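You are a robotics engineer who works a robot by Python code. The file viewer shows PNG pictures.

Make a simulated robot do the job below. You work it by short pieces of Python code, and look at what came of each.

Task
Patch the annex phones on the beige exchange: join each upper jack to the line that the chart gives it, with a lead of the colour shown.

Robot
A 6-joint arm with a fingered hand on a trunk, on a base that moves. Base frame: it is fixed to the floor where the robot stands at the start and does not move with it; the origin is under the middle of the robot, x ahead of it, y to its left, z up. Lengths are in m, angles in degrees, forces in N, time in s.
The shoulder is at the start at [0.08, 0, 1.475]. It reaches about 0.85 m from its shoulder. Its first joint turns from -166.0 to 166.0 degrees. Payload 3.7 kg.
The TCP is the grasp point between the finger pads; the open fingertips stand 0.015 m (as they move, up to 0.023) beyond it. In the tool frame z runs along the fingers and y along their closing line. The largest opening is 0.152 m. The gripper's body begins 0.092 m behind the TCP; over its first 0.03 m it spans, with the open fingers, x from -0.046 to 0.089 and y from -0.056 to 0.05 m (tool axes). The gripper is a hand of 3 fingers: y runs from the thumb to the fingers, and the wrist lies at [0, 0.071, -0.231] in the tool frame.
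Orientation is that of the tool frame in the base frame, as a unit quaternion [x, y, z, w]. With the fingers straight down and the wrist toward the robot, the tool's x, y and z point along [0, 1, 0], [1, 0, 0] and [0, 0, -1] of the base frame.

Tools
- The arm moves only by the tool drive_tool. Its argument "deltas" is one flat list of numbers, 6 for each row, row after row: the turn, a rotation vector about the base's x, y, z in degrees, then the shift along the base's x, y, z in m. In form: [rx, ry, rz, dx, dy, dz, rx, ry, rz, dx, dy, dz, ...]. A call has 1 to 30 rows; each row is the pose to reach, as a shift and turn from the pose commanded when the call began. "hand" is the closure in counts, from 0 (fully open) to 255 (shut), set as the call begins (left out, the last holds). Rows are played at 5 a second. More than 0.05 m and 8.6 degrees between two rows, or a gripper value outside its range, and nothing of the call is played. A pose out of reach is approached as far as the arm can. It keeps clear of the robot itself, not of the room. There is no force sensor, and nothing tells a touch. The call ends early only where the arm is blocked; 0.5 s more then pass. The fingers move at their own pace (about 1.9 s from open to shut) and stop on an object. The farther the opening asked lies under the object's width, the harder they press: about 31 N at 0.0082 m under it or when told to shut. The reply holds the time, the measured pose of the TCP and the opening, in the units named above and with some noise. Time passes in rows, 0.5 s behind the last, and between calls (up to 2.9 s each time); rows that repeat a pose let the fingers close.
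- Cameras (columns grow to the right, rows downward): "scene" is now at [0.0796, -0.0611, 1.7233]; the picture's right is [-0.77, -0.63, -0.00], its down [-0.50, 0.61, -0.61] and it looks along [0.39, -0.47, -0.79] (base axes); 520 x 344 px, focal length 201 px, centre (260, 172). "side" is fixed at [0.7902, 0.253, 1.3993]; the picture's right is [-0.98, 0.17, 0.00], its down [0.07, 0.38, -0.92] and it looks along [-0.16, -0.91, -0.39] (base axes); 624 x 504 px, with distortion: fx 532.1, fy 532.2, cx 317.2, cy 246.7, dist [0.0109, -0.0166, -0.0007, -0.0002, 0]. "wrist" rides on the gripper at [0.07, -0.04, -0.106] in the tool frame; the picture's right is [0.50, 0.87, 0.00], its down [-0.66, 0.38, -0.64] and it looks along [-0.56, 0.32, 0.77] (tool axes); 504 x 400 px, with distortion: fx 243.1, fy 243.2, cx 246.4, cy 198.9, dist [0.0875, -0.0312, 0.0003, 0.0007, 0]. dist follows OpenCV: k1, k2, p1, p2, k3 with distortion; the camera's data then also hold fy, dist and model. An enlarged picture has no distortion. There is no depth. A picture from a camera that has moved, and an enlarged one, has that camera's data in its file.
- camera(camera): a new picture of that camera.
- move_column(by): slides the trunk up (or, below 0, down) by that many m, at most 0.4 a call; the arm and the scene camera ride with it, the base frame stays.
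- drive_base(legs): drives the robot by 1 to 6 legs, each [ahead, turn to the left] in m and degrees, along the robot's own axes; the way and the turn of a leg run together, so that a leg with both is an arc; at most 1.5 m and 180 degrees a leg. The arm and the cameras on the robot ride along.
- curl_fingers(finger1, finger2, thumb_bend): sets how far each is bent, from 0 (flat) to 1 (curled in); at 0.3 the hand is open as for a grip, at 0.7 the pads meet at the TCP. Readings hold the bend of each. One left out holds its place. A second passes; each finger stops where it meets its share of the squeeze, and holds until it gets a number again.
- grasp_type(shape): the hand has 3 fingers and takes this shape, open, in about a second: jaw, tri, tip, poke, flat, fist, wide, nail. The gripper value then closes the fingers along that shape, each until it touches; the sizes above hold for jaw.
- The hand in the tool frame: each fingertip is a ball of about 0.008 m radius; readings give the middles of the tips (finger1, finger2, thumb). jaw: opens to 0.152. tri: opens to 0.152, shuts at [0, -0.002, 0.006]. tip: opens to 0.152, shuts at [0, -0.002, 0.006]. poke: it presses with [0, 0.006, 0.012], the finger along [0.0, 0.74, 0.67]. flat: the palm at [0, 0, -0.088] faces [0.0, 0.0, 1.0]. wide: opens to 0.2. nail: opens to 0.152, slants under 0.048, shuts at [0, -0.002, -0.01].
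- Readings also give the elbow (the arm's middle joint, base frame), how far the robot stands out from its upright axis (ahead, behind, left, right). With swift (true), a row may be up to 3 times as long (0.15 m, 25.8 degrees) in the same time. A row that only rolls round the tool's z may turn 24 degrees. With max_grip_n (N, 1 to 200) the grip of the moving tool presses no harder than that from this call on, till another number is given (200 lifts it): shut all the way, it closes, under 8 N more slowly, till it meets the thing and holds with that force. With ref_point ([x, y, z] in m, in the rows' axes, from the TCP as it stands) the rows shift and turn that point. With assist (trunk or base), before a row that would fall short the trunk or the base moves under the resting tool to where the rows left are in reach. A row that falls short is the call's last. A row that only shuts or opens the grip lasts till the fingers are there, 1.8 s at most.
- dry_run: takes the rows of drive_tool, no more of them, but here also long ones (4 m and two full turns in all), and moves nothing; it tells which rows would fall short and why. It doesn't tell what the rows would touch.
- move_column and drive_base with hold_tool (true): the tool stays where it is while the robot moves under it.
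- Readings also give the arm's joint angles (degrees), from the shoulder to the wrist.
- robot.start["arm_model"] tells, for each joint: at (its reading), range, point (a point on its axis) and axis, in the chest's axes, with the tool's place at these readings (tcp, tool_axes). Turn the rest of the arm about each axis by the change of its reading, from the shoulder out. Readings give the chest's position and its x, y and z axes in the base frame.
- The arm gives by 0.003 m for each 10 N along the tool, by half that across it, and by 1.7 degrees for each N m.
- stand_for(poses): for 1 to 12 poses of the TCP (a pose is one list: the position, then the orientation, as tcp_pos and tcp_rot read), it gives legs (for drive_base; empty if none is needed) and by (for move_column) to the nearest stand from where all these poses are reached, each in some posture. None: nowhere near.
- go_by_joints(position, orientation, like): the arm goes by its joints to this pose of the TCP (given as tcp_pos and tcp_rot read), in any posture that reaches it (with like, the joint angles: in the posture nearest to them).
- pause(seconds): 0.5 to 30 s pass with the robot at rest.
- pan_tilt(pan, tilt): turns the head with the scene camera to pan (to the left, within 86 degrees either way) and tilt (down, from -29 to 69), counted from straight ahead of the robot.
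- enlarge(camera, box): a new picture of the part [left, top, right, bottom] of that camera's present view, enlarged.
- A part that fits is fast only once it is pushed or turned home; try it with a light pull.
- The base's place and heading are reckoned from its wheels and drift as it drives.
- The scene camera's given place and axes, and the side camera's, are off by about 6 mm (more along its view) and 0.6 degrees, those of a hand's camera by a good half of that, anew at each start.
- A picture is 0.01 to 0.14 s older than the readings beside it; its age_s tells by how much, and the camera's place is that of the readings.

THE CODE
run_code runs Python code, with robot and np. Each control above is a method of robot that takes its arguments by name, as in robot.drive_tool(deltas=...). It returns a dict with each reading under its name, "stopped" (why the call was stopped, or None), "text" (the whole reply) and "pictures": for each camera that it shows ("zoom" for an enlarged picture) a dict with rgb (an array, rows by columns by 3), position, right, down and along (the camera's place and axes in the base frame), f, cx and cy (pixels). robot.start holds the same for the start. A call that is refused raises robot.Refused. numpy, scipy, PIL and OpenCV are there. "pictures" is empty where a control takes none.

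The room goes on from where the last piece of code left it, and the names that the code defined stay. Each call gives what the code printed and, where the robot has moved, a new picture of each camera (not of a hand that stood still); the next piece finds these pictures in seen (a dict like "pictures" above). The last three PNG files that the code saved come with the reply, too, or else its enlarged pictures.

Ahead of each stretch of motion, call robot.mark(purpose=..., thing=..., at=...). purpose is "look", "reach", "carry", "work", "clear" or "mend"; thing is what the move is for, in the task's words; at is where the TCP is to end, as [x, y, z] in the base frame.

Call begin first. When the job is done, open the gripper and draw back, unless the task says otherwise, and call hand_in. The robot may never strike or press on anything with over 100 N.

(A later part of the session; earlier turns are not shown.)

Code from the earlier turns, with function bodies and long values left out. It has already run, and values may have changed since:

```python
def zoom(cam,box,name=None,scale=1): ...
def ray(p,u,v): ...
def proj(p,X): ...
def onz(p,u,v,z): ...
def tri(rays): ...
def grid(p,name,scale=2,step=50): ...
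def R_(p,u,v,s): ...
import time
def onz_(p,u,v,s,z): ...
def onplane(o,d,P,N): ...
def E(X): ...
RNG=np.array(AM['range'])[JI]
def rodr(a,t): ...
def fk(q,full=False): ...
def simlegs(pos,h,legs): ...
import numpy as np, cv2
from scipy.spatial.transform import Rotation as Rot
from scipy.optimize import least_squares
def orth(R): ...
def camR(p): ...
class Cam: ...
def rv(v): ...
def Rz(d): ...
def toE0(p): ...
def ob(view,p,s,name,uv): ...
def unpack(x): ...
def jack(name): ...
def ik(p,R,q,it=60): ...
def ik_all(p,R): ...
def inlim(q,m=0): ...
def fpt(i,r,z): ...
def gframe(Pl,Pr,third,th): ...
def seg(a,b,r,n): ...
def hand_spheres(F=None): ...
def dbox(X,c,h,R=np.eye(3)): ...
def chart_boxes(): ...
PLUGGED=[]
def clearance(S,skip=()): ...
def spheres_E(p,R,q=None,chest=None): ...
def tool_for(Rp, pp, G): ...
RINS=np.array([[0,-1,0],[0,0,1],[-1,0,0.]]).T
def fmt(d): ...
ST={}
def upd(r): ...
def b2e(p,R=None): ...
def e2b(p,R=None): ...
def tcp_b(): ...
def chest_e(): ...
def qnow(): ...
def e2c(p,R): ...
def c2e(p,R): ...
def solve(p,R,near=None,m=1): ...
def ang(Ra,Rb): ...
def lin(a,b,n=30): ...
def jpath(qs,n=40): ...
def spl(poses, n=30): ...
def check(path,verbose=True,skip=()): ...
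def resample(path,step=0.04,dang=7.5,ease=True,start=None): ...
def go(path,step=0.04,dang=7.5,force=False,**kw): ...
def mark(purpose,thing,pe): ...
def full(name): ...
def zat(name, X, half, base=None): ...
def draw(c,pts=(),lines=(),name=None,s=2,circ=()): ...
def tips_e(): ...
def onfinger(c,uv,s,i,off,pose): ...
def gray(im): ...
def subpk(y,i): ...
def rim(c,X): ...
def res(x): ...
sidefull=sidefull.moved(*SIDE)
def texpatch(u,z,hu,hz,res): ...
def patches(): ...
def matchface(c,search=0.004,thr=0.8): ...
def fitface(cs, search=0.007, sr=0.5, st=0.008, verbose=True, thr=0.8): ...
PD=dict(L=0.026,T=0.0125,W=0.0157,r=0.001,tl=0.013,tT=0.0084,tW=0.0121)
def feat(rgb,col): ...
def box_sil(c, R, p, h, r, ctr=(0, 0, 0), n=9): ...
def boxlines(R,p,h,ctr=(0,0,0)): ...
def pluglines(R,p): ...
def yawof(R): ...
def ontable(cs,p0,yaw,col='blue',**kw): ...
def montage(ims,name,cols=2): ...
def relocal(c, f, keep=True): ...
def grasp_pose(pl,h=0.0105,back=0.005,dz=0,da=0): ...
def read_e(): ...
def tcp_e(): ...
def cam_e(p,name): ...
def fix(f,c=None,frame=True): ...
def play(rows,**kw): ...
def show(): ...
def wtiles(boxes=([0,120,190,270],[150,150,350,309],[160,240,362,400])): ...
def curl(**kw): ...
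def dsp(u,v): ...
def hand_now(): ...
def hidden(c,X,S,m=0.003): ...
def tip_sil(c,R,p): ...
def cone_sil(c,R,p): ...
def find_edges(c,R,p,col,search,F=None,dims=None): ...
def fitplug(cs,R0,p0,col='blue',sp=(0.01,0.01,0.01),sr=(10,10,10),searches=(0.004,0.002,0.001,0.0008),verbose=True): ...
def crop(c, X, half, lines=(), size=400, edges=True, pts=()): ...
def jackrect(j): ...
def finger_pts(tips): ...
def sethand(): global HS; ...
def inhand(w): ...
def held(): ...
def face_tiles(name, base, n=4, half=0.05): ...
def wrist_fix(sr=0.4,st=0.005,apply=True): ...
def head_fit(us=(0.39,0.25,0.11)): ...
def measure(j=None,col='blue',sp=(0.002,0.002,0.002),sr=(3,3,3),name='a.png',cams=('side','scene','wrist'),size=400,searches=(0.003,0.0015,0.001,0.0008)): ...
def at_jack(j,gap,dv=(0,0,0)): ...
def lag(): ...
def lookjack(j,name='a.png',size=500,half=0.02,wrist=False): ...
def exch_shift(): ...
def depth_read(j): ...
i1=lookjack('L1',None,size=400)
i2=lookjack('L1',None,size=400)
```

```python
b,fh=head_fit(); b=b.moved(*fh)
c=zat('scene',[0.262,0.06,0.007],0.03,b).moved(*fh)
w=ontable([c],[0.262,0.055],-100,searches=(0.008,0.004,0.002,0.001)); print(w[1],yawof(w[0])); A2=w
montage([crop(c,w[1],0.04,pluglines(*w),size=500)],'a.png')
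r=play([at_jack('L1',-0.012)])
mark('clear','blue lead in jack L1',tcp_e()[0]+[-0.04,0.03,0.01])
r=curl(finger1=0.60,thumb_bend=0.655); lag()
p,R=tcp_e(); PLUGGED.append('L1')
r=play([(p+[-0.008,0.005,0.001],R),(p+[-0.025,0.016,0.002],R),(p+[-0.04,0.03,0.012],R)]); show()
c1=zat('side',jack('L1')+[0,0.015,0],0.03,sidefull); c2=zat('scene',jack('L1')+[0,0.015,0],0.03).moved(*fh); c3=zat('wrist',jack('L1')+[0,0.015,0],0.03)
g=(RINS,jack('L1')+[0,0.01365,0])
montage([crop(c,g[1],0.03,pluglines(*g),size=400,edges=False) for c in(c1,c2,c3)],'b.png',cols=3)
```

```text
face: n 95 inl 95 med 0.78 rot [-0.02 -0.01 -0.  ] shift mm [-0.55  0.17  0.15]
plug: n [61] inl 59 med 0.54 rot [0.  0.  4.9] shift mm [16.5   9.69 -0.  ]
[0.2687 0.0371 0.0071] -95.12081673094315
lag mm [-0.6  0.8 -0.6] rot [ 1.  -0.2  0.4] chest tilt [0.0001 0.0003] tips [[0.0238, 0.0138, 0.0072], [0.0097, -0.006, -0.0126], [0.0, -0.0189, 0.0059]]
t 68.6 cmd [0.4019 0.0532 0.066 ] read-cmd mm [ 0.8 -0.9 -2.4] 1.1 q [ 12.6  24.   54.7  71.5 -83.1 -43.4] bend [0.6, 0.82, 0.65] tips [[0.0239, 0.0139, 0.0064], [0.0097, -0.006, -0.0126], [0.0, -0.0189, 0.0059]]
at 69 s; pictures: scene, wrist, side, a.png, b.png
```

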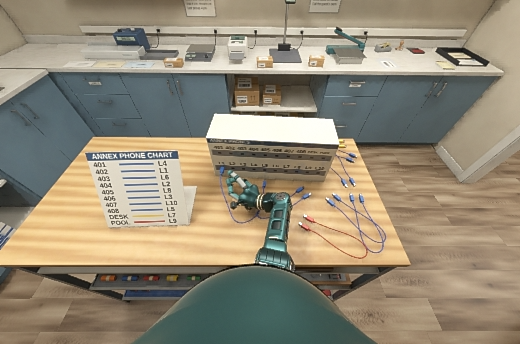

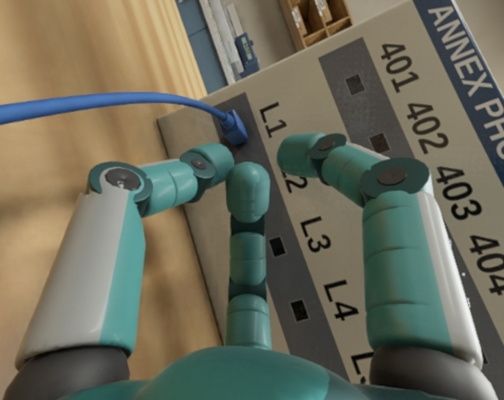

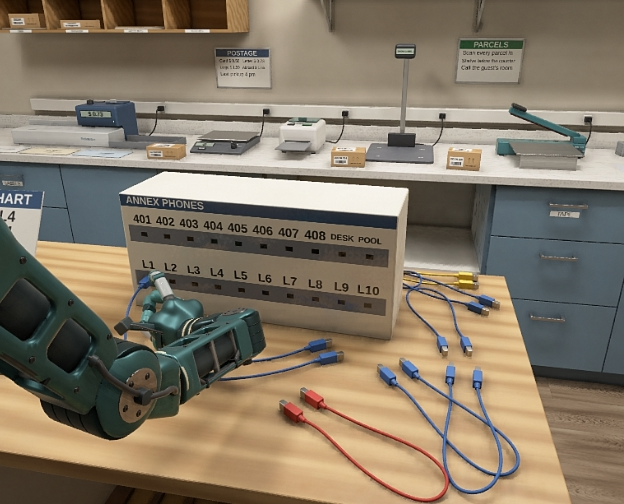

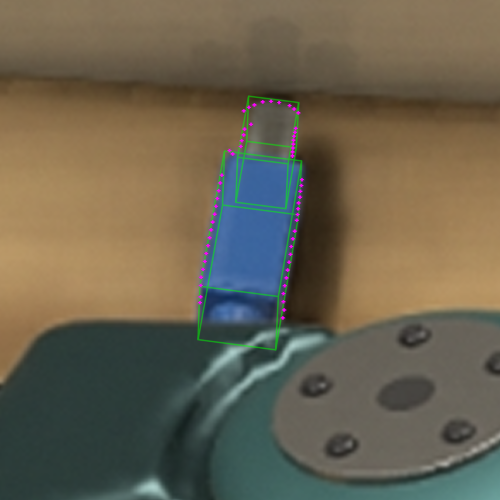

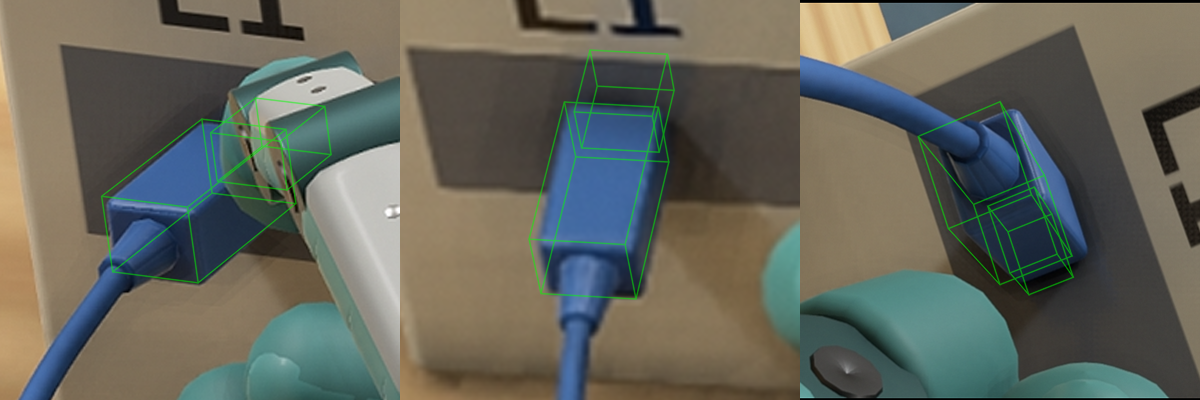

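```python
lib=r'''
GRIP={}
def setgrip(kind='B4',th=47,rl=0.0123,rr=0.0148):
    # left finger, right finger (seen from behind the plug), tucked finger
    l,r_,t={'B4':(0,2,1),'B3':(2,1,0),'B1':(1,0,2)}[kind]
    GRIP.update(kind=kind,l=l,r=r_,t=t,th=th,G=gframe(fpt(l,rl,0.0068),fpt(r_,rr,0.0068),t,th))
FN=['finger1','finger2','thumb_bend']
def fingers(l=None,r=None,t=None):
    kw={FN[GRIP[k]]:v for k,v in(('l',l),('r',r),('t',t)) if v is not None}
    o=curl(**kw); sethand(); return o
def pick_pose(pl,up=0.0,back=0.006,top=0.0021,da=0,dt=0):
    # pinch 'top' below the plug's upper face when shut
    R,p=pl; a=R[:,0].copy(); Rp=Rz(yawof(R)); hh=PD['W']/2 if abs(R[2,2])>0.7 else PD['T']/2
    q=p-a*back+Rp@[da,dt,hh-top+up]
    return tool_for(Rp,q,GRIP['G'])
def see_plug(pl,col='blue',name='a.png',sp=(0.004,0.004,0.003),sr=(1,1,5),searches=(0.005,0.003,0.001,0.0008),half=0.035):
    c=zat('wrist',pl[1],half); w=fitplug([c],*pl,col=col,sp=sp,sr=sr,searches=searches); print('plug',w[1],round(yawof(w[0]),1))
    ST['im']=crop(c,w[1],half*0.9,pluglines(*w),size=450)
    if name: montage([ST['im']],name)
    return w
def gap_report(pl):
    T=tips_e(); R,p=pl; Rp=Rz(yawof(R)); hh=PD['W']/2 if abs(R[2,2])>0.7 else PD['T']/2
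    o=[(Rp.T@(T[GRIP[k]]-p)+[0,0,hh])*1e3 for k in 'lrt']; print('balls (a,t,height) mm  left',o[0].round(1),'right',o[1].round(1),'tucked',o[2].round(1)); return o
def pinchview(pl=None,size=450,half=0.026):
    X=tips_e()[[GRIP['l'],GRIP['r']]].mean(0); c=zat('wrist',X,half+0.003)
    return crop(c,X,half,pluglines(*pl) if pl else [],size=size,edges=False)
def lag():
    p,R=read_e(); print('lag mm',((p-tcp_e()[0])*1e3).round(1),'rot',Rot.from_matrix(R@tcp_e()[1].T).as_rotvec(degrees=True).round(1),'tips',ST['r']['fingertips'])
'''
open('lib8.py','w').write(lib); exec(lib)
setgrip('B4'); ST['RI']=RINS; sethand()
hov=pick_pose(A2,up=0.03,da=-0.012)
mark('reach','the other plug of the lead in L1',pick_pose(A2)[0])
p,R=tcp_e(); mid=lin((p,R),hov,2)[0]; mid=(mid[0]+[0,0.02,0.03],mid[1])
r=go(spl([mid,hov])); r=fingers(l=0.65,r=0.635); show()
wrist_fix()
A2w=see_plug(A2); gap_report(A2w)
```

```text
ok qmin [  -9.   19.   60.  -41. -109.  -42.] qmax [ 14.  22. 103.  69. -83. -28.] end [ -9.  20.  93. -41. -97. -42.] jump 5.0 {'table': 21, 'exch': 45, 'chart': 144, 'plugs': 32}
t 73.3 cmd [0.2718 0.0553 0.0517] read-cmd mm [-0.6  1.9 -0.9] 0.9 q [ -8.6  20.5  92.3 -41.1 -98.  -41.1] bend [0.65, 0.82, 0.63] tips [[0.0161, 0.009, 0.0053], [0.0097, -0.006, -0.0126], [-0.0003, -0.0222, 0.0056]]
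face: n 8 inl 7 med 0.71 rot [ 0.75 -0.4  -0.5 ] shift mm [1.06 2.55 2.99]
plug: n [67] inl 66 med 0.38 rot [-0.4  1.4 -0.2] shift mm [-3.65 -0.24  0.28]
plug [0.2688 0.0407 0.0074] -95.4
balls (a,t,height) mm  left [-20.8  16.8  41.7] right [-20.4 -18.5  41.6] tucked [-34.5   0.5  53.2]
at 73 s; pictures: scene, wrist, side, a.png
```

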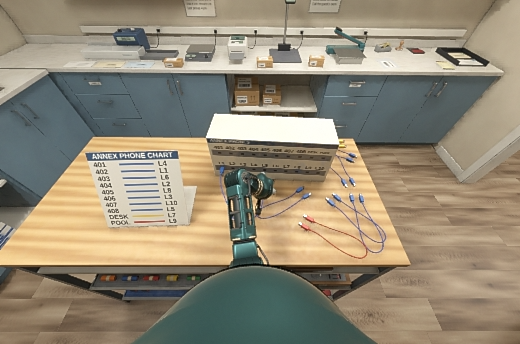

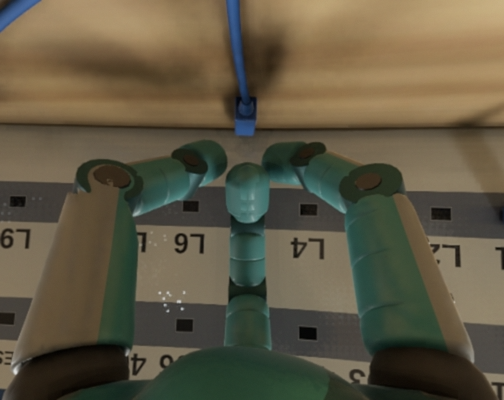

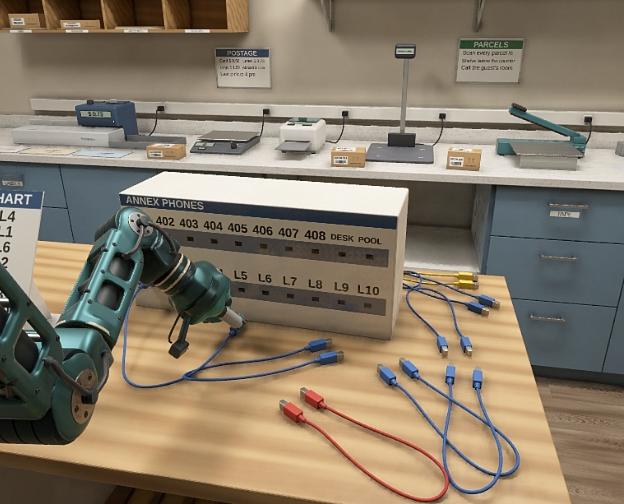

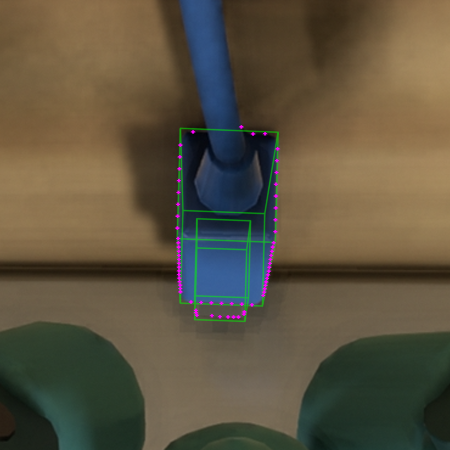

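```python
lib=r'''
def descend(pl,h=0.0097,a=-0.0085,dt=-0.0008):
    R,p=pl; Rp=Rz(yawof(R)); hh=PD['W']/2 if abs(R[2,2])>0.7 else PD['T']/2
    Rt=Rp@GRIP['G'][0].T; m=np.array(ST['r']['fingertips'])[[GRIP['l'],GRIP['r']]].mean(0)
    tg=p+Rp@[a,dt,h-hh]-Rt@m; q,_=tcp_e(); d=tg-q
    n=max(3,int(np.ceil(abs(d[2])/0.012))+1); rows=[]
    for s in np.linspace(0,1,n+1)[1:]:
        rows.append((q+d*[min(1,s*1.7),min(1,s*1.7),1-(1-s)**1.5],Rt))
    return play(rows)
'''
open('lib9.py','w').write(lib); exec(lib)
r=descend(A2w); lag(); gap_report(A2w); i1=pinchview(A2w); montage([i1],'a.png')
```

```text
lag mm [-0.9 -1.2 -2. ] rot [-0.4 -0.1  0.1] tips [[0.0161, 0.009, 0.0053], [0.0097, -0.006, -0.0126], [-0.0003, -0.0222, 0.0056]]
balls (a,t,height) mm  left [-8.8 16.8  9.6] right [ -8.2 -18.4   9.8] tucked [-22.6   0.6  21. ]
at 74 s; pictures: scene, wrist, side, a.png
```

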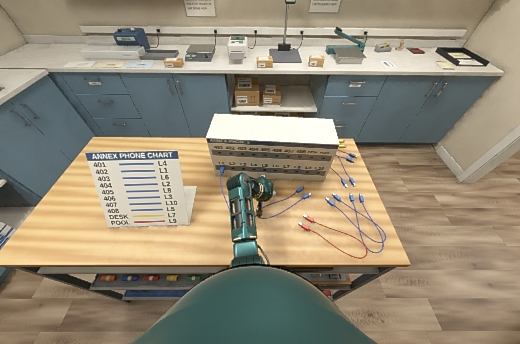

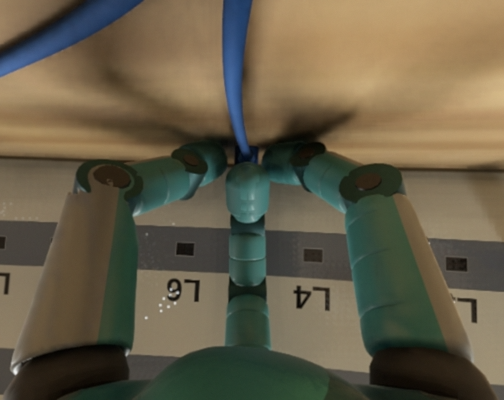

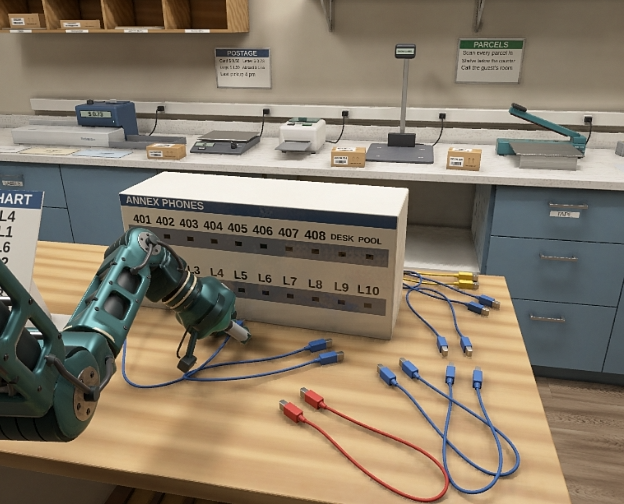

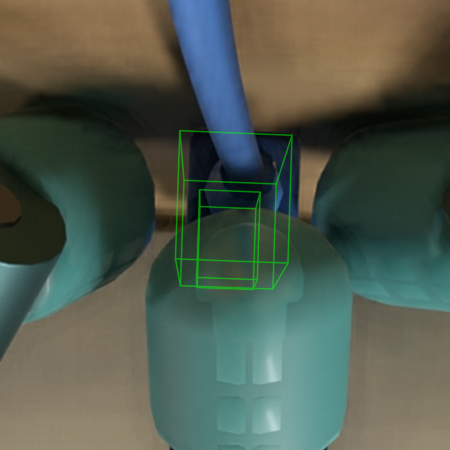

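```python
r=fingers(l=0.74,r=0.72); lag(); gap_report(A2w); i1=pinchview(A2w); montage([i1],'a.png')
tp=np.array(ST['r']['fingertips']); print(np.linalg.norm(tp[0]-tp[2]),ST['r']['bend'])
```

```text
lag mm [-1.7 -0.8  1.1] rot [-0.3  0.1  0. ] tips [[0.0171, 0.0095, 0.0089], [0.0115, -0.0061, -0.0138], [-0.0004, -0.0051, 0.0048]]
balls (a,t,height) mm  left [-6.6 17.7  6.7] right [-3.5 -3.2 16.1] tucked [-24.6   1.3  20.6]
0.023156424594483496 [0.63, 0.83, 0.71]
at 76 s; pictures: scene, wrist, side, a.png
```

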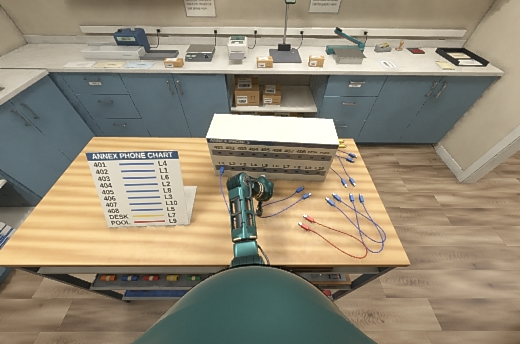

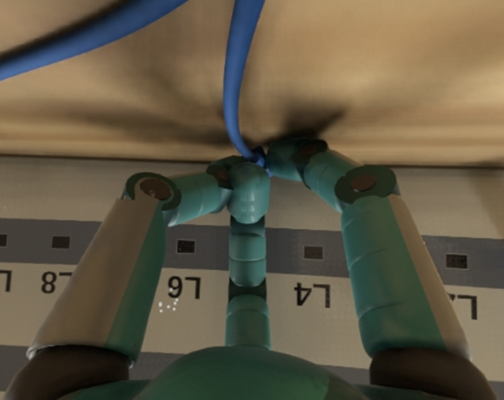

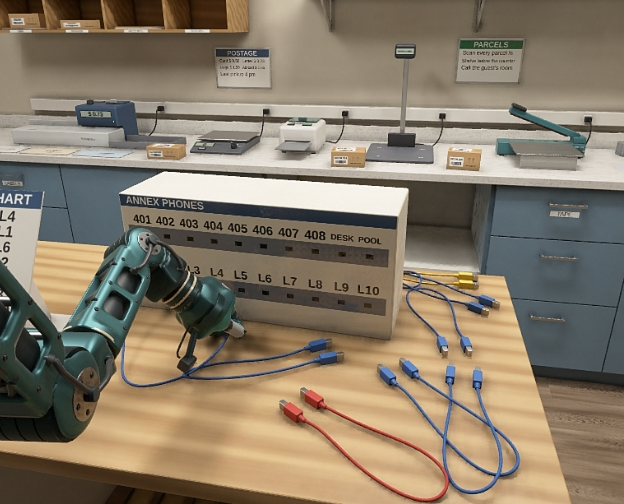

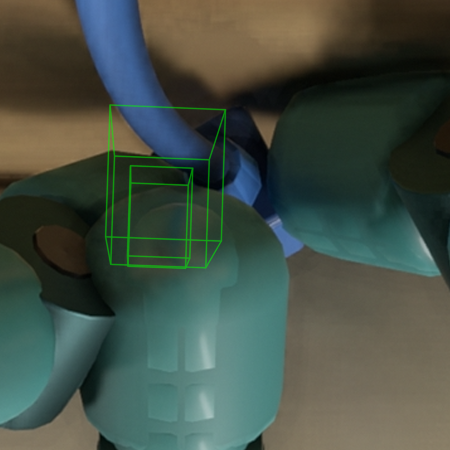

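```python
lib=r'''
def guess_inhand(back=0.007,low=0.003,roll=0):
    tp=np.array(ST['r']['fingertips']); Gc=gframe(tp[GRIP['l']],tp[GRIP['r']],GRIP['t'],GRIP['th'])
    R=Gc[0]@rv([np.radians(roll),0,0]); ST['G']=(R,Gc[1]+R@[back,0,-low])
'''
open('lib10.py','w').write(lib); exec(lib)
guess_inhand(roll=-5); ST['RI']=RINS
pre=at_jack('402',0.03); p,R=tcp_e()
mark('carry','blue lead from L1 to jack 402',at_jack('402',-0.0127)[0])
up=(p+[0,0.012,0.035],R); mid=lin(up,pre,2)[0]; mid=(mid[0]+[0,0.035,0.015],mid[1])
r=go(spl([up,mid,pre])); show(); print(fmt(clearance(spheres_E(*at_jack('402',-0.0127)))),solve(*at_jack('402',-0.02)))
wrist_fix(); w=measure('402',sp=(0.004,0.003,0.003),sr=(10,8,8),searches=(0.005,0.003,0.0015,0.001,0.0008))
```

```text
ok qmin [  -9.   15.   74.  -42. -112.  -45.] qmax [ 15.  21. 111.  79. -83. -25.] end [ 12.  17.  74.  79. -83. -34.] jump 2.2 {'table': 5, 'exch': 39, 'chart': 151, 'plugs': 74}
t 79.7 cmd [0.3997 0.0648 0.1427] read-cmd mm [-0.4 -1.7 -2.2] 0.4 q [ 12.6  17.6  73.3  79.2 -82.8 -34.5] bend [0.63, 0.82, 0.71] tips [[0.0162, 0.0091, 0.0096], [0.0097, -0.0067, -0.0137], [0.0005, -0.0061, 0.0049]]
{'table': 75, 'exch': 12, 'chart': 159, 'plugs': 55} [ 11.5498  27.6947  57.5574  79.7709 -80.9925 -40.022 ]
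face: n 13 inl 11 med 0.84 rot [-0.06 -0.14 -0.51] shift mm [-0.09 -0.75 -4.35]
face: n 93 inl 93 med 0.77 rot [ 0.01 -0.    0.  ] shift mm [-0.34 -0.95  0.47]
plug: n [18, 54, 8] inl 74 med 0.74 rot [ 8.3  0.9 -1. ] shift mm [ 4.35  1.26 -3.76]
tip-jack mm [ 2.59 24.63 -3.27] angles [ 8.5  0.4 -0.9]
at 88 s; pictures: scene, wrist, side, a.png
```

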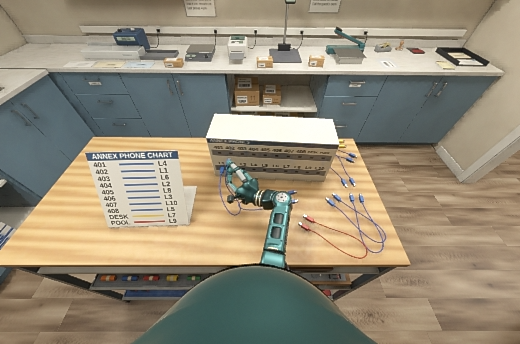

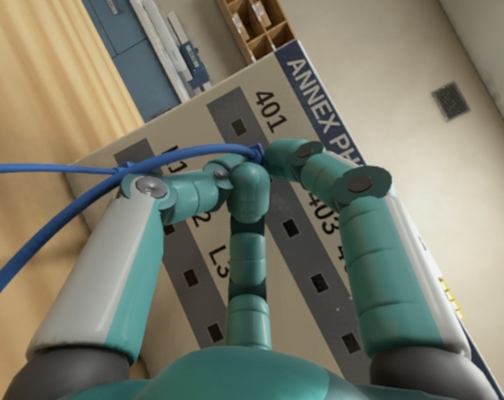

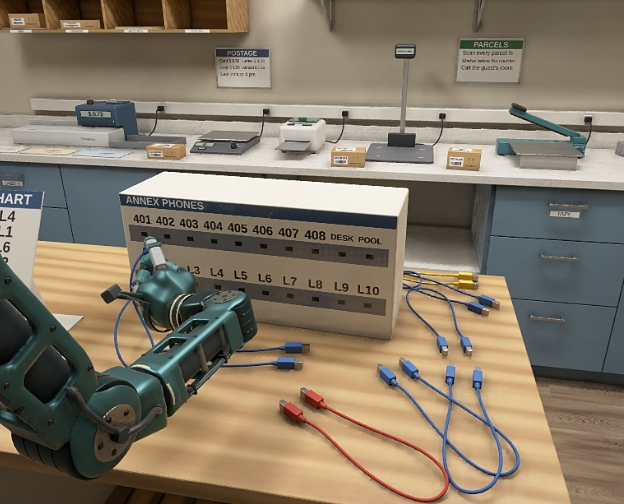

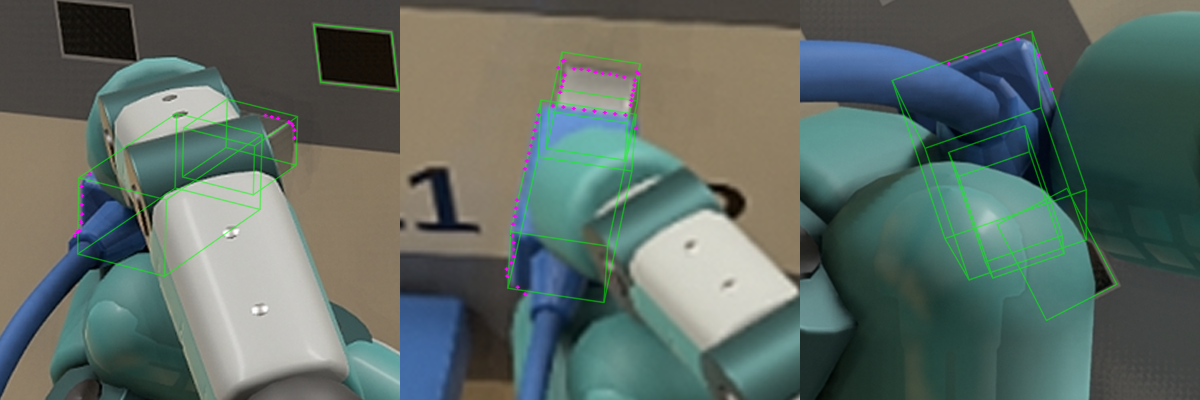

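```python
inhand(w); print(ST['G'])
r=go(lin(tcp_e(),at_jack('402',0.003)),step=0.015,dang=4); lag()
wrist_fix(); w=measure('402')
```

```text
(array([[-0.5438,  0.7225, -0.427 ],
       [ 0.4191,  0.6746,  0.6077],
       [ 0.7271,  0.1515, -0.6696]]), array([0.0053, 0.0033, 0.0197]))
ok qmin [ 12.  17.  74.  71. -83. -34.] qmax [ 13.  21.  75.  79. -82. -32.] end [ 12.  21.  75.  71. -83. -32.] jump 0.4 {'table': 67, 'exch': 33, 'chart': 153, 'plugs': 67}
lag mm [0.3 0.3 1.3] rot [0.5 0.2 0.1] tips [[0.0169, 0.01, 0.0084], [0.0097, -0.0067, -0.0137], [0.0005, -0.0061, 0.0049]]
face: n 12 inl 9 med 0.61 rot [ 0.36  0.16 -0.01] shift mm [0.22 0.1  1.48]
face: n 84 inl 84 med 0.81 rot [ 0.    0.   -0.01] shift mm [-0.14 -0.84  0.74]
plug: n [16, 45, 8] inl 65 med 0.59 rot [-1.6 -0.3 -0.3] shift mm [-0.01 -0.    0.14]
tip-jack mm [-0.09  3.1   0.17] angles [-1.7 -0.3 -0.7]
at 93 s; pictures: scene, wrist, side, a.png
```

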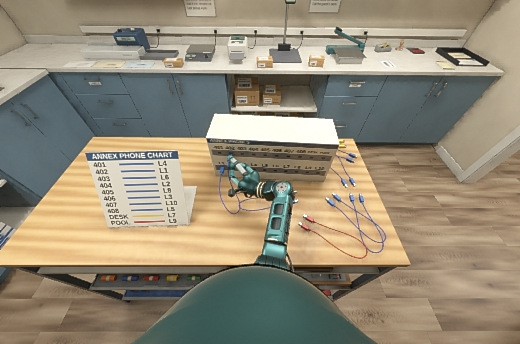

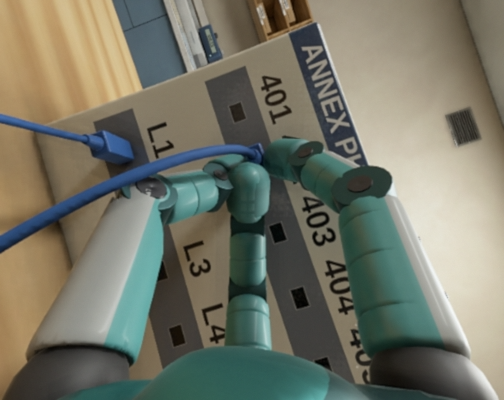

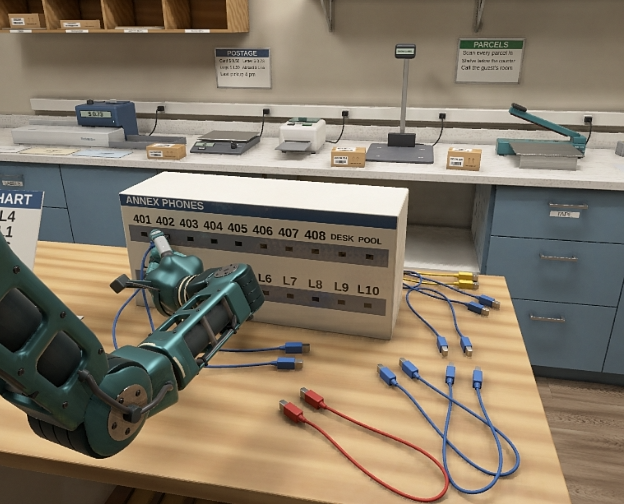

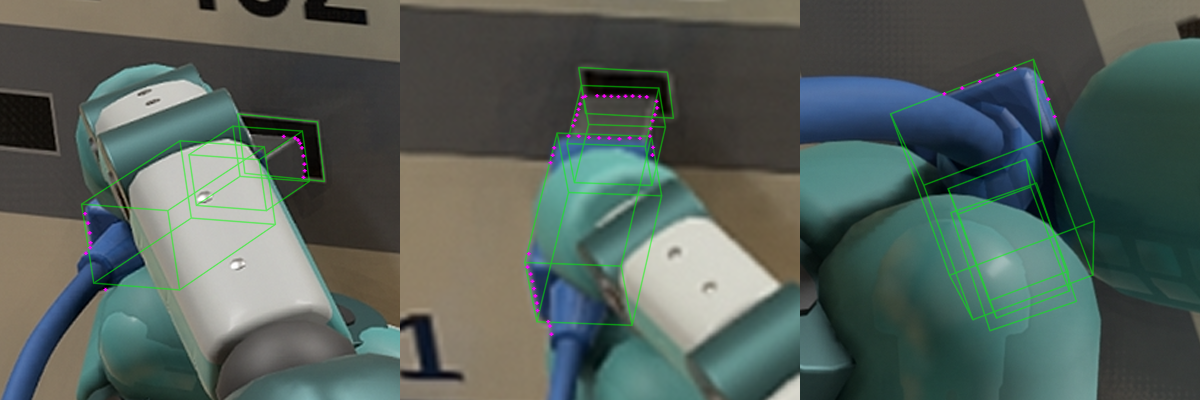

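```python
inhand(w)
def push(j,to=-0.020,rows=(0.0,-0.003,-0.007,-0.011,-0.015,-0.018)):
    mark('work',ST.get('what','blue lead')+' into jack '+j,at_jack(j,-0.0127)[0])
    d0=depth_read(j)+1e3*(held()[1]+held()[0][:,0]*(PD['L']/2+PD['tl']))[1]; ST['d0']=d0
    r=play([at_jack(j,g) for g in list(rows)+[to]]); lag(); print('depth',round(depth_read(j)-d0,1))
def tug(j):
    r=play([at_jack(j,-0.015),at_jack(j,-0.0095)]); lag(); print('depth under pull',round(depth_read(j)-ST['d0'],1))
def homeview(j,size=300,cams=('side','scene'),col='blue'):
    g=(RINS,jack(j)+[0,PD['L']/2,0]); cs=[]
    if 'side' in cams: cs.append(zat('side',g[1],0.03,sidefull))
    if 'scene' in cams:
        b,fh=head_fit(); cs.append(zat('scene',g[1],0.03,b.moved(*fh)).moved(*fh))
    if 'wrist' in cams: cs.append(zat('wrist',g[1],0.03))
    ST['usetip']=False
    w=fitplug(cs,*g,col=col,sp=(0.004,0.0003,0.0003),sr=(2,2,2),searches=(0.004,0.002,0.001),verbose=True); ST['usetip']=True
    if w: print('shoulder off the face mm',round(1e3*(w[1][1]-PD['L']/2),2))
    return [crop(c,g[1],0.028,pluglines(*g)[:12],size=size,edges=True) for c in cs]
push('402'); i1=homeview('402'); montage(i1,'a.png')
```

```text
off target [-0.      0.0062  0.0011] 0.76 ['chest position: [1.0575, 0.0191, 1.3744]', 'chest axes: [[-0.3904, -0.9207, 0.0022], [0.9207, -0.3904, 0.0004], [0.0005, 0.0022, 1.0]]', 'head pan, tilt: [0.0, 50.0]']
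lag mm [-0.   6.2  1.1] rot [-0.2 -0.1  0.7] tips [[0.0158, 0.0087, 0.0089], [0.0097, -0.0067, -0.0137], [-0.0001, -0.0071, 0.0057]]
depth 13.7
face: n 82 inl 82 med 0.76 rot [-0.   -0.   -0.01] shift mm [-0.24 -0.8   0.59]
plug: n [9, 23] inl 26 med 0.56 rot [-0.7 -0.4  0.9] shift mm [-0.25  0.73 -0.2 ]
shoulder off the face mm 0.25
at 95 s; pictures: scene, wrist, side, a.png
```

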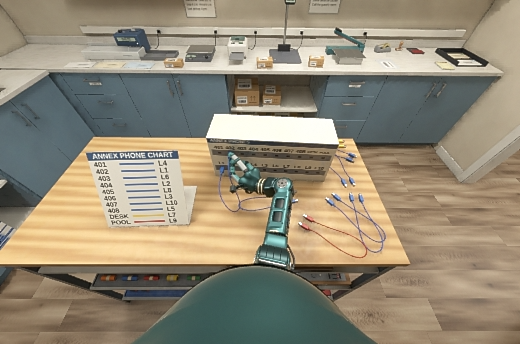

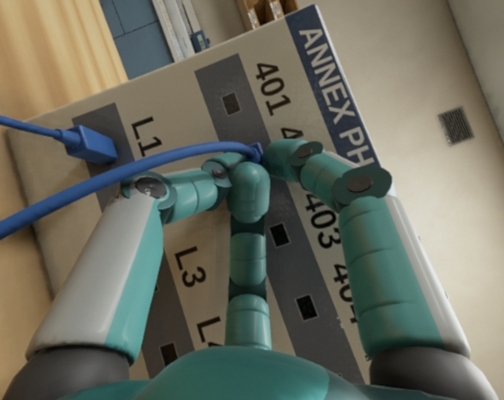

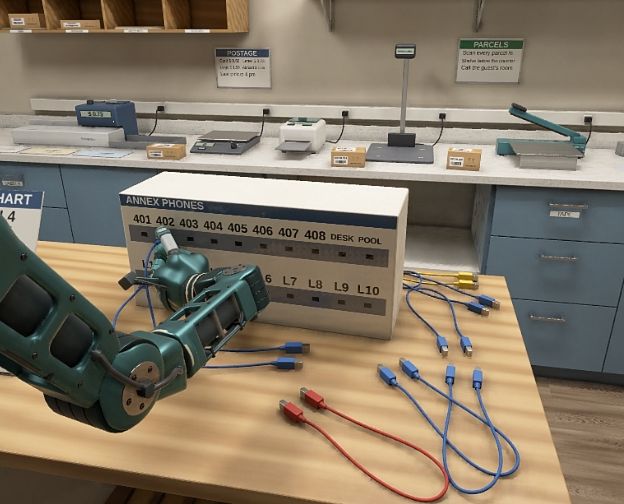

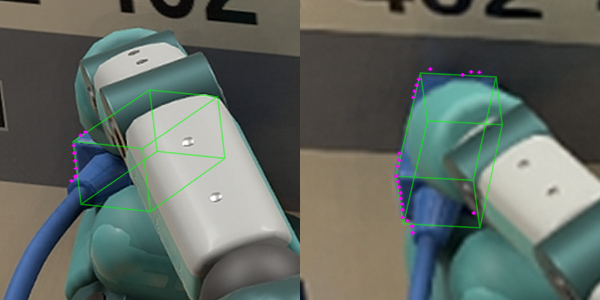

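```python
def letgo(j,out=((-0.008,0.005,0.001),(-0.025,0.016,0.002),(-0.05,0.032,0.006))):
    r=play([at_jack(j,-0.0125)]); p,R=tcp_e()
    mark('clear',ST.get('what','blue lead')+' in jack '+j,p+out[-1])
    b=ST['r']['bend']; fingers(l=min(b[GRIP['l']]-0.03,0.635),r=min(b[GRIP['r']]-0.03,0.635)); PLUGGED.append(j)
    return play([(p+d,R) for d in out])
tug('402'); letgo('402'); show()
wrist_fix()
i1=homeview('402',cams=('side','scene','wrist')); montage(i1,'a.png',cols=3)
c=zat('scene',[0.22,0.15,0.03],0.2); draw(c,name='b.png',s=2)
```

```text
lag mm [ 0.4 -3.4  1.2] rot [ 0.  -0.   0.2] tips [[0.017, 0.0096, 0.0087], [0.0097, -0.0067, -0.0137], [0.001, -0.0069, 0.005]]
depth under pull 12.9
t 98.4 cmd [0.345  0.0585 0.1486] read-cmd mm [0.8 1.  0.7] 0.2 q [ 19.6  19.9  76.4  73.1 -90.4 -33.6] bend [0.6, 0.82, 0.63] tips [[0.0245, 0.0139, 0.0068], [0.0098, -0.006, -0.0121], [0.0, -0.0223, 0.0068]]
face: n 18 inl 15 med 0.59 rot [ 0.01 -0.   -0.06] shift mm [2.   0.75 0.77]
face: n 87 inl 85 med 0.85 rot [-0.   -0.   -0.01] shift mm [-0.78 -0.62  0.67]
plug: n [48, 50, 59] inl 142 med 0.99 rot [ 3.8 -1.7  0.6] shift mm [-0.66  0.29 -0.01]
shoulder off the face mm 0.66
at 98 s; pictures: scene, wrist, side, a.png, b.png
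```

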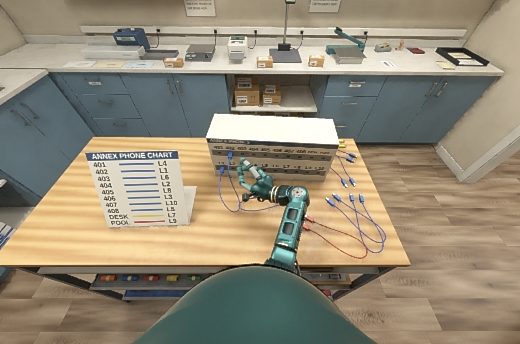

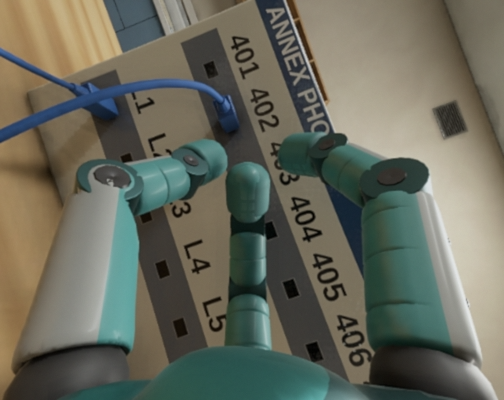

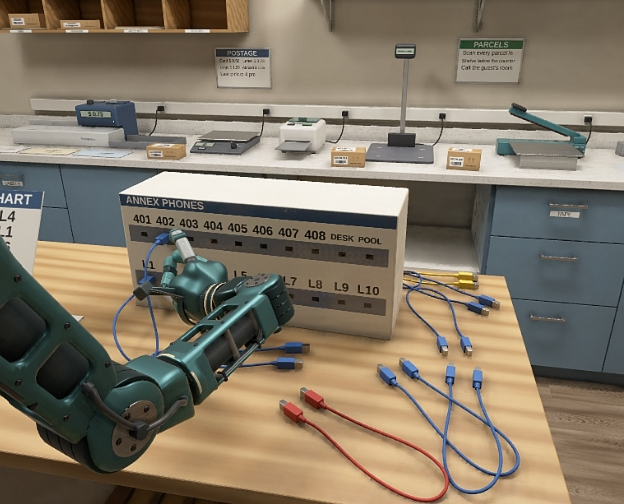

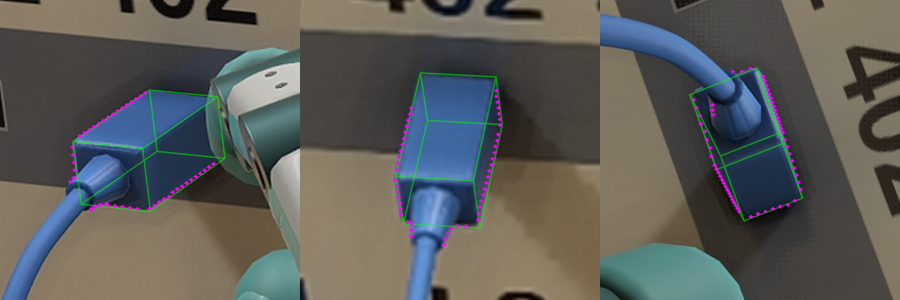

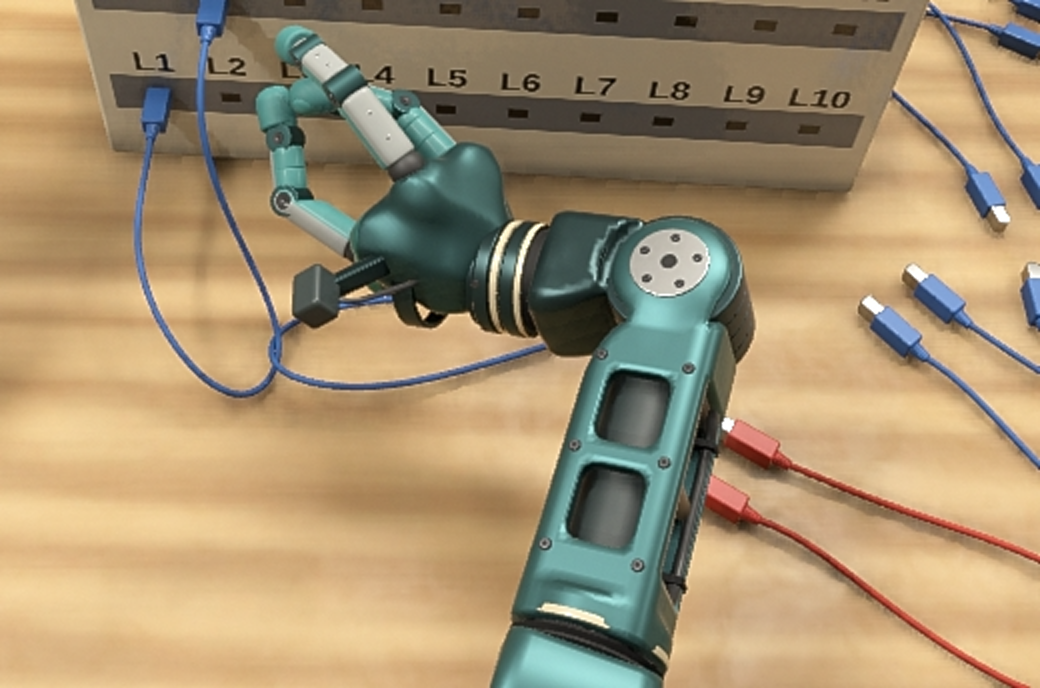

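```python
i1=homeview('L1',cams=('side','scene','wrist'))
def side_plug(uv,yaw,col='blue',flat=False,size=300):
    X=sidefull.on(*uv,0.007); c=zat('side',X,0.03,sidefull)
    w=ontable([c],X,yaw,col,searches=(0.008,0.004,0.002,0.001,0.0008)); print(w[1],round(yawof(w[0]),1)); return w,crop(c,w[1],0.035,pluglines(*w),size=size)
B1w,ia=side_plug((293,348),-170); B2w,ib=side_plug((286,363),-170)
montage(i1+[ia,ib],'a.png',cols=3)
def try_pick(pl,kinds=(('B4',47),('B3',50),('B1',50)),dz=(0,)):
    old=dict(GRIP)
    for k,th in kinds:
        setgrip(k,th); p,R=pick_pose(pl)
        for d in dz:
            Rc,tc=chest_e(); ch=(Rc,tc+[0,0,d]); S=ik_all(Rc.T@(p-ch[1]),Rc.T@R); ok=[q for q in S if inlim(q)]
            print(k,th,d,'OK' if ok else 'no',[np.round(q).astype(int).tolist() for q in (ok or S)],fmt(clearance(spheres_E(p,R,(ok or S or [None])[0],ch))))
    GRIP.update(old)
try_pick(B2w,dz=(0,0.05)); try_pick(B1w,dz=(0,0.05))
```

```text
face: n 87 inl 85 med 0.87 rot [-0.   -0.   -0.01] shift mm [-0.78 -0.63  0.67]
plug: n [60, 43] inl 94 med 0.91 rot [1.9 0.5 1.2] shift mm [-0.12 -0.3   0.54]
shoulder off the face mm 0.12
plug: n [95] inl 91 med 0.94 rot [ 0.  -0.   5.9] shift mm [1.2  0.39 0.  ]
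[0.151  0.0738 0.0072] -164.1
plug: n [93] inl 78 med 0.89 rot [0.  0.  2.1] shift mm [ 0.28 -1.37  0.  ]
[0.1496 0.1191 0.0072] -167.9
B4 47 0 no [[-2, 40, 52, 150, 123, -154], [-2, 40, 52, -30, -123, 26]] {'table': -2, 'exch': 40, 'chart': 199, 'plugs': 63}
B4 47 0.05 OK [[-2, 44, 33, -27, -110, 34]] {'table': -2, 'exch': 40, 'chart': 199, 'plugs': 63}
B3 50 0 OK [[-1, 16, 93, -18, -72, 125]] {'table': 0, 'exch': 44, 'chart': 221, 'plugs': 135}
B3 50 0.05 OK [[-1, 15, 83, -19, -62, 129]] {'table': 0, 'exch': 44, 'chart': 221, 'plugs': 135}
B1 50 0 OK [[-11, 26, 57, -90, -91, -86]] {'table': 0, 'exch': 86, 'chart': 132, 'plugs': 91}
B1 50 0.05 OK [[-11, 32, 35, -90, -91, -70]] {'table': 0, 'exch': 86, 'chart': 132, 'plugs': 91}
B4 47 0 OK [[-2, 53, 24, -29, -109, 30]] {'table': -2, 'exch': 6, 'chart': 199, 'plugs': 48}
B4 47 0.05 no [] {'table': -2, 'exch': 33, 'chart': 235, 'plugs': 78}
B3 50 0 OK [[0, 22, 83, -15, -67, 121]] {'table': 0, 'exch': 4, 'chart': 221, 'plugs': 112}
B3 50 0.05 OK [[0, 21, 73, -17, -57, 124]] {'table': 0, 'exch': 4, 'chart': 221, 'plugs': 112}
B1 50 0 OK [[-10, 34, 44, -91, -86, -80]] {'table': 0, 'exch': 44, 'chart': 138, 'plugs': 63}
B1 50 0.05 no [] {'table': 0, 'exch': 44, 'chart': 197, 'plugs': 81}
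at 98 s; pictures: a.png
```

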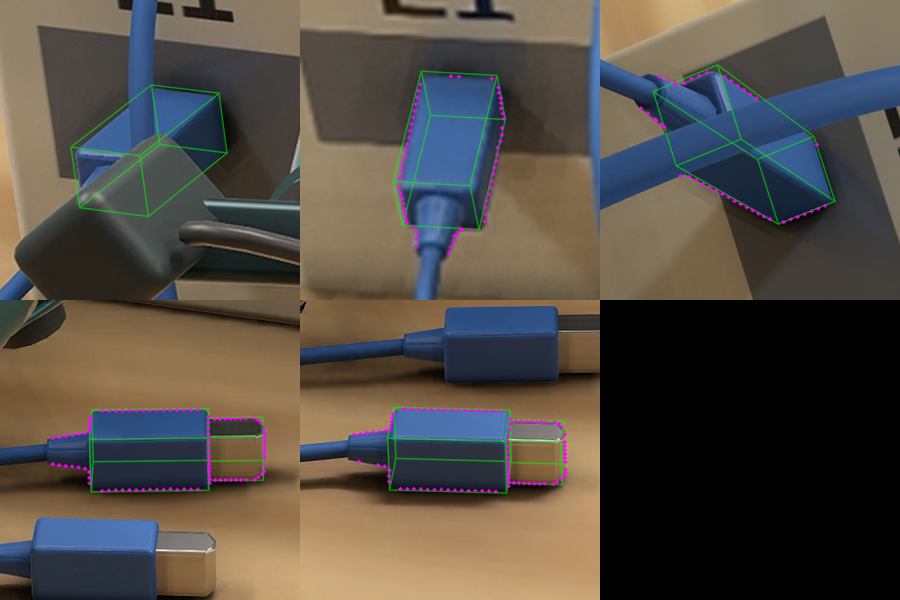

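```python
def reach_at(poses,dzs):
    Rc,tc=chest_e()
    for d in dzs:
        o=[]
        for p,R in poses:
            S=ik_all(Rc.T@(p-tc-[0,0,d]),Rc.T@R); S=[q for q in S if q[4]<0]
            o.append((np.round(S[0]).astype(int).tolist(),inlim(S[0])) if S else None)
        print(d,o)
for th,rl,rr in ((47,0.0123,0.0148),(45,0.0135,0.0135)):
    setgrip('B4',th,rl,rr)
    reach_at([pick_pose(B2w,up=0.025,da=-0.01),pick_pose(B2w),tool_for(RINS,jack('L2')+[0,0.012,0],GRIP['G'])],(0.04,0.05,0.06,0.07))
```

```text
0.04 [([-3, 40, 48, -29, -121, 29], False), ([-2, 42, 38, -27, -113, 32], True), ([10, 28, 48, 58, -65, -57], True)]
0.05 [([-3, 41, 45, -28, -118, 31], False), ([-2, 44, 33, -27, -110, 34], True), ([10, 29, 43, 59, -63, -60], True)]
0.06 [([-3, 41, 41, -27, -116, 32], False), ([-2, 46, 25, -26, -105, 37], True), ([10, 31, 38, 61, -61, -64], True)]
0.07 [([-3, 43, 36, -26, -113, 34], True), None, ([10, 33, 30, 63, -59, -69], True)]
0.04 [([-2, 39, 52, -26, -122, 30], False), ([-1, 41, 43, -25, -115, 32], True), ([10, 31, 41, 60, -67, -60], True)]
0.05 [([-2, 39, 49, -25, -120, 31], False), ([-1, 42, 38, -24, -112, 34], True), ([10, 33, 35, 62, -65, -64], True)]
0.06 [([-2, 40, 45, -25, -117, 33], False), ([-1, 43, 33, -24, -108, 36], True), ([10, 36, 27, 64, -63, -69], True)]
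0.07 [([-2, 41, 41, -24, -114, 34], True), ([-1, 46, 25, -23, -104, 38], True), None]
at 98 s; pictures: none, as the robot has not moved
```

```python
lib=r'''
from scipy.optimize import minimize
from scipy.interpolate import CubicSpline
CABLES={}; LOOSE={}
def loop_pts(ju,jl,far=None):
    a=jack(ju)+[0,0.037,0]; b=jack(jl)+[0,0.037,0]; m=(a+b)/2; far=np.array(far if far is not None else [m[0],0.195,0.008])
    P=np.array([a,a+[0,0.05,-0.012],(a+far)/2+[0,0.04,-0.01],far,(b+far)/2+[0,0.015,0.005],b]); return CubicSpline(np.linspace(0,1,6),P)(np.linspace(0,1,24))
def clear_vec(p,R,q,ch,extra=None):
    S=spheres_E(p,R,q,ch)
    if extra is not None: S=np.r_[S,np.c_[extra[:,:3]@R.T+p,extra[:,3]]]
    c=clearance(S); v=[c['table'],c['exch'],c['chart'],c.get('plugs',1)]
    if CABLES:
        C=np.concatenate(list(CABLES.values())); v.append((np.linalg.norm(S[:,None,:3]-C[None],axis=2)-S[:,3:4]).min())
    else: v.append(1)
    return np.array(v)
def plan(goal,start=None,qg=None,margin=(0.04,0.03,0.03,0.025,0.02),extra=None,tether=None,nv=2,seed=0):
    start=start or tcp_e(); ch=chest_e(); qa=solve(*start,m=-1); qb=qg if qg is not None else solve(*goal,near=qa,m=0)
    if qb is None: raise RuntimeError('goal not reachable')
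    N=22; s=np.linspace(0,1,N); ca=clear_vec(*start,qa,ch,extra); cb=clear_vec(*goal,qb,ch,extra); mg=np.array(margin)
    need=np.minimum(np.minimum(mg,ca-0.002+0.22*s[:,None]),cb-0.002+0.22*(1-s[:,None]))
    def Q(x,s): 
        x=x.reshape(nv,6); return qa+(qb-qa)*s[:,None]+sum(np.sin(np.pi*(k+1)*s)[:,None]*x[k] for k in range(nv))
    def res(x):
        q=Q(x,s); T=[c2e(*fk(z)) for z in q]; o=[]
        for i in range(1,N-1):
            o+=list(np.maximum(0,need[i]-clear_vec(*T[i],q[i],ch,extra))*[25,25,25,25,6])
            if tether is not None: o.append(10*max(0,np.linalg.norm(T[i][0]-tether[0])-tether[1]))
        P=np.array([t[0] for t in T]); o+=list((np.diff(P,axis=0)*2.5).ravel()); o+=list(np.radians(np.diff(q,axis=0)).ravel()*0.35)
        o+=list((np.maximum(0,q[1:-1]-RNG[:,1]+2)+np.maximum(0,RNG[:,0]+1.5-q[1:-1])).ravel()*0.1); o+=list(np.maximum(0,22-q[1:-1,2])*0.03)
        return np.array(o)
    x0=np.zeros((nv,6)); x0[0,2]=12; x0[0,1]=3
    sol=least_squares(res,x0.ravel(),diff_step=None,x_scale=10,max_nfev=25,ftol=1e-3)
    q=Q(sol.x,np.linspace(0,1,70)); T=[c2e(*fk(z)) for z in q]
    cl=np.array([clear_vec(*T[i],q[i],ch,extra) for i in range(70)])
    P=np.array([t[0] for t in T]); print('plan len %.2f'%np.linalg.norm(np.diff(P,axis=0),axis=1).sum(),'clear(table,exch,chart,plugs,cables)',(cl.min(0)*1e3).round(),'mid',(cl[12:-12].min(0)*1e3).round(),'tcp lo',P.min(0).round(2),'hi',P.max(0).round(2))
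    T[-1]=goal; return T[1:]
def column(by):
    z0=ST['r']['chest position'][2]; upd(robot.move_column(by=by)); p,R=tcp_e(); ST['cmd']=(p+[0,0,by],R)
'''
open('lib11.py','w').write(lib); exec(lib)
CABLES['402']=loop_pts('402','L1',[0.41,0.2,0.005])
setgrip('B4',47)
mark('reach','a blue lead for 404-L2',pick_pose(B2w)[0])
column(0.05); show()
tg=pick_pose(B2w,up=0.025,da=-0.01); Rr=rv(B2w[0][:,0]*np.radians(6)); pc=B2w[1]+[0,0,0.03]
hov=(pc+Rr@(tg[0]-pc),Rr@tg[1]); print(solve(*hov))
t0=time.time(); path=plan(hov); print(time.time()-t0); check(path)
```

```text
t 99.6 cmd [0.3469 0.0593 0.1994] read-cmd mm [-0.1 -0.7  0.2] 0.1 q [ 19.6  20.   76.3  73.1 -90.4 -33.6] bend [0.6, 0.82, 0.63] tips [[0.0245, 0.0139, 0.0068], [0.0098, -0.006, -0.0121], [0.0, -0.0223, 0.0068]]
None
Traceback (most recent call last):
  File "code58", line 48, in <module>
    t0=time.time(); path=plan(hov); print(time.time()-t0); check(path)
                         ~~~~^^^^^
RuntimeError: goal not reachable
at 100 s; pictures: scene, wrist, side
```

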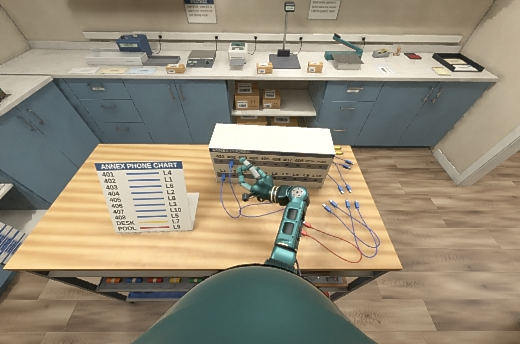

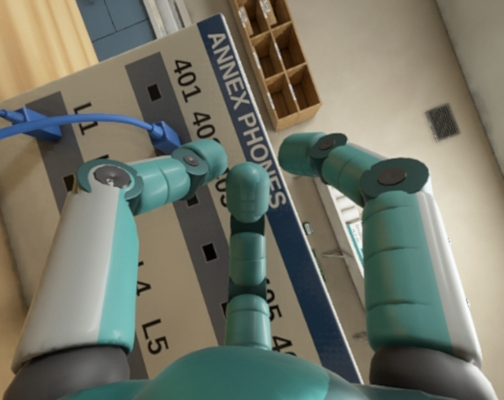

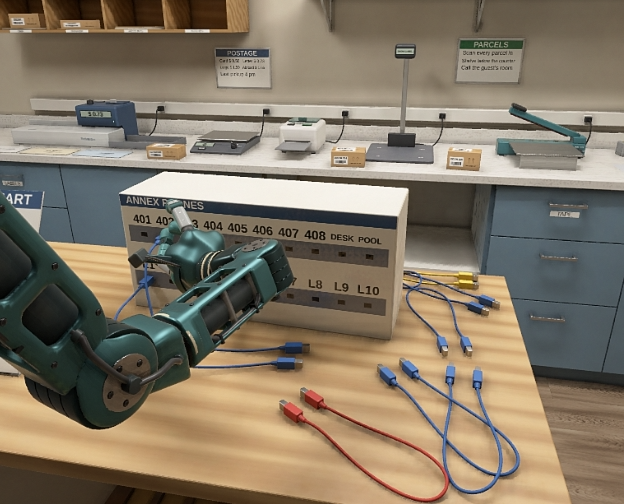

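```python
def turned(pose,pc,v):
    Rr=rv(np.radians(v)); return (pc+Rr@(pose[0]-pc),Rr@pose[1])
for ax in range(3):
    for a in (-8,8):
        h=turned(tg,pc,B2w[0][:,ax]*a); print(ax,a,[q.round() for q in ik_all(*e2c(*h)) if q[4]<0])
print([q.round(1) for q in ik_all(*e2c(*pick_pose(B2w))) if q[4]<0])
```

```text
0 -8 []
0 8 [array([  -3.,   34.,   60.,  -27., -118.,   31.])]
1 -8 [array([  -6.,   43.,   34.,  -31., -113.,   40.])]
1 8 [array([  -0.,   41.,   49.,  -23., -122.,   25.])]
2 -8 [array([  -2.,   53.,   19.,  -21., -109.,   44.])]
2 8 [array([  -4.,   34.,   56.,  -33., -120.,   21.])]
[array([  -2.1,   44.5,   30.9,  -26.4, -109.3,   34.8])]
at 100 s; pictures: none, as the robot has not moved
```

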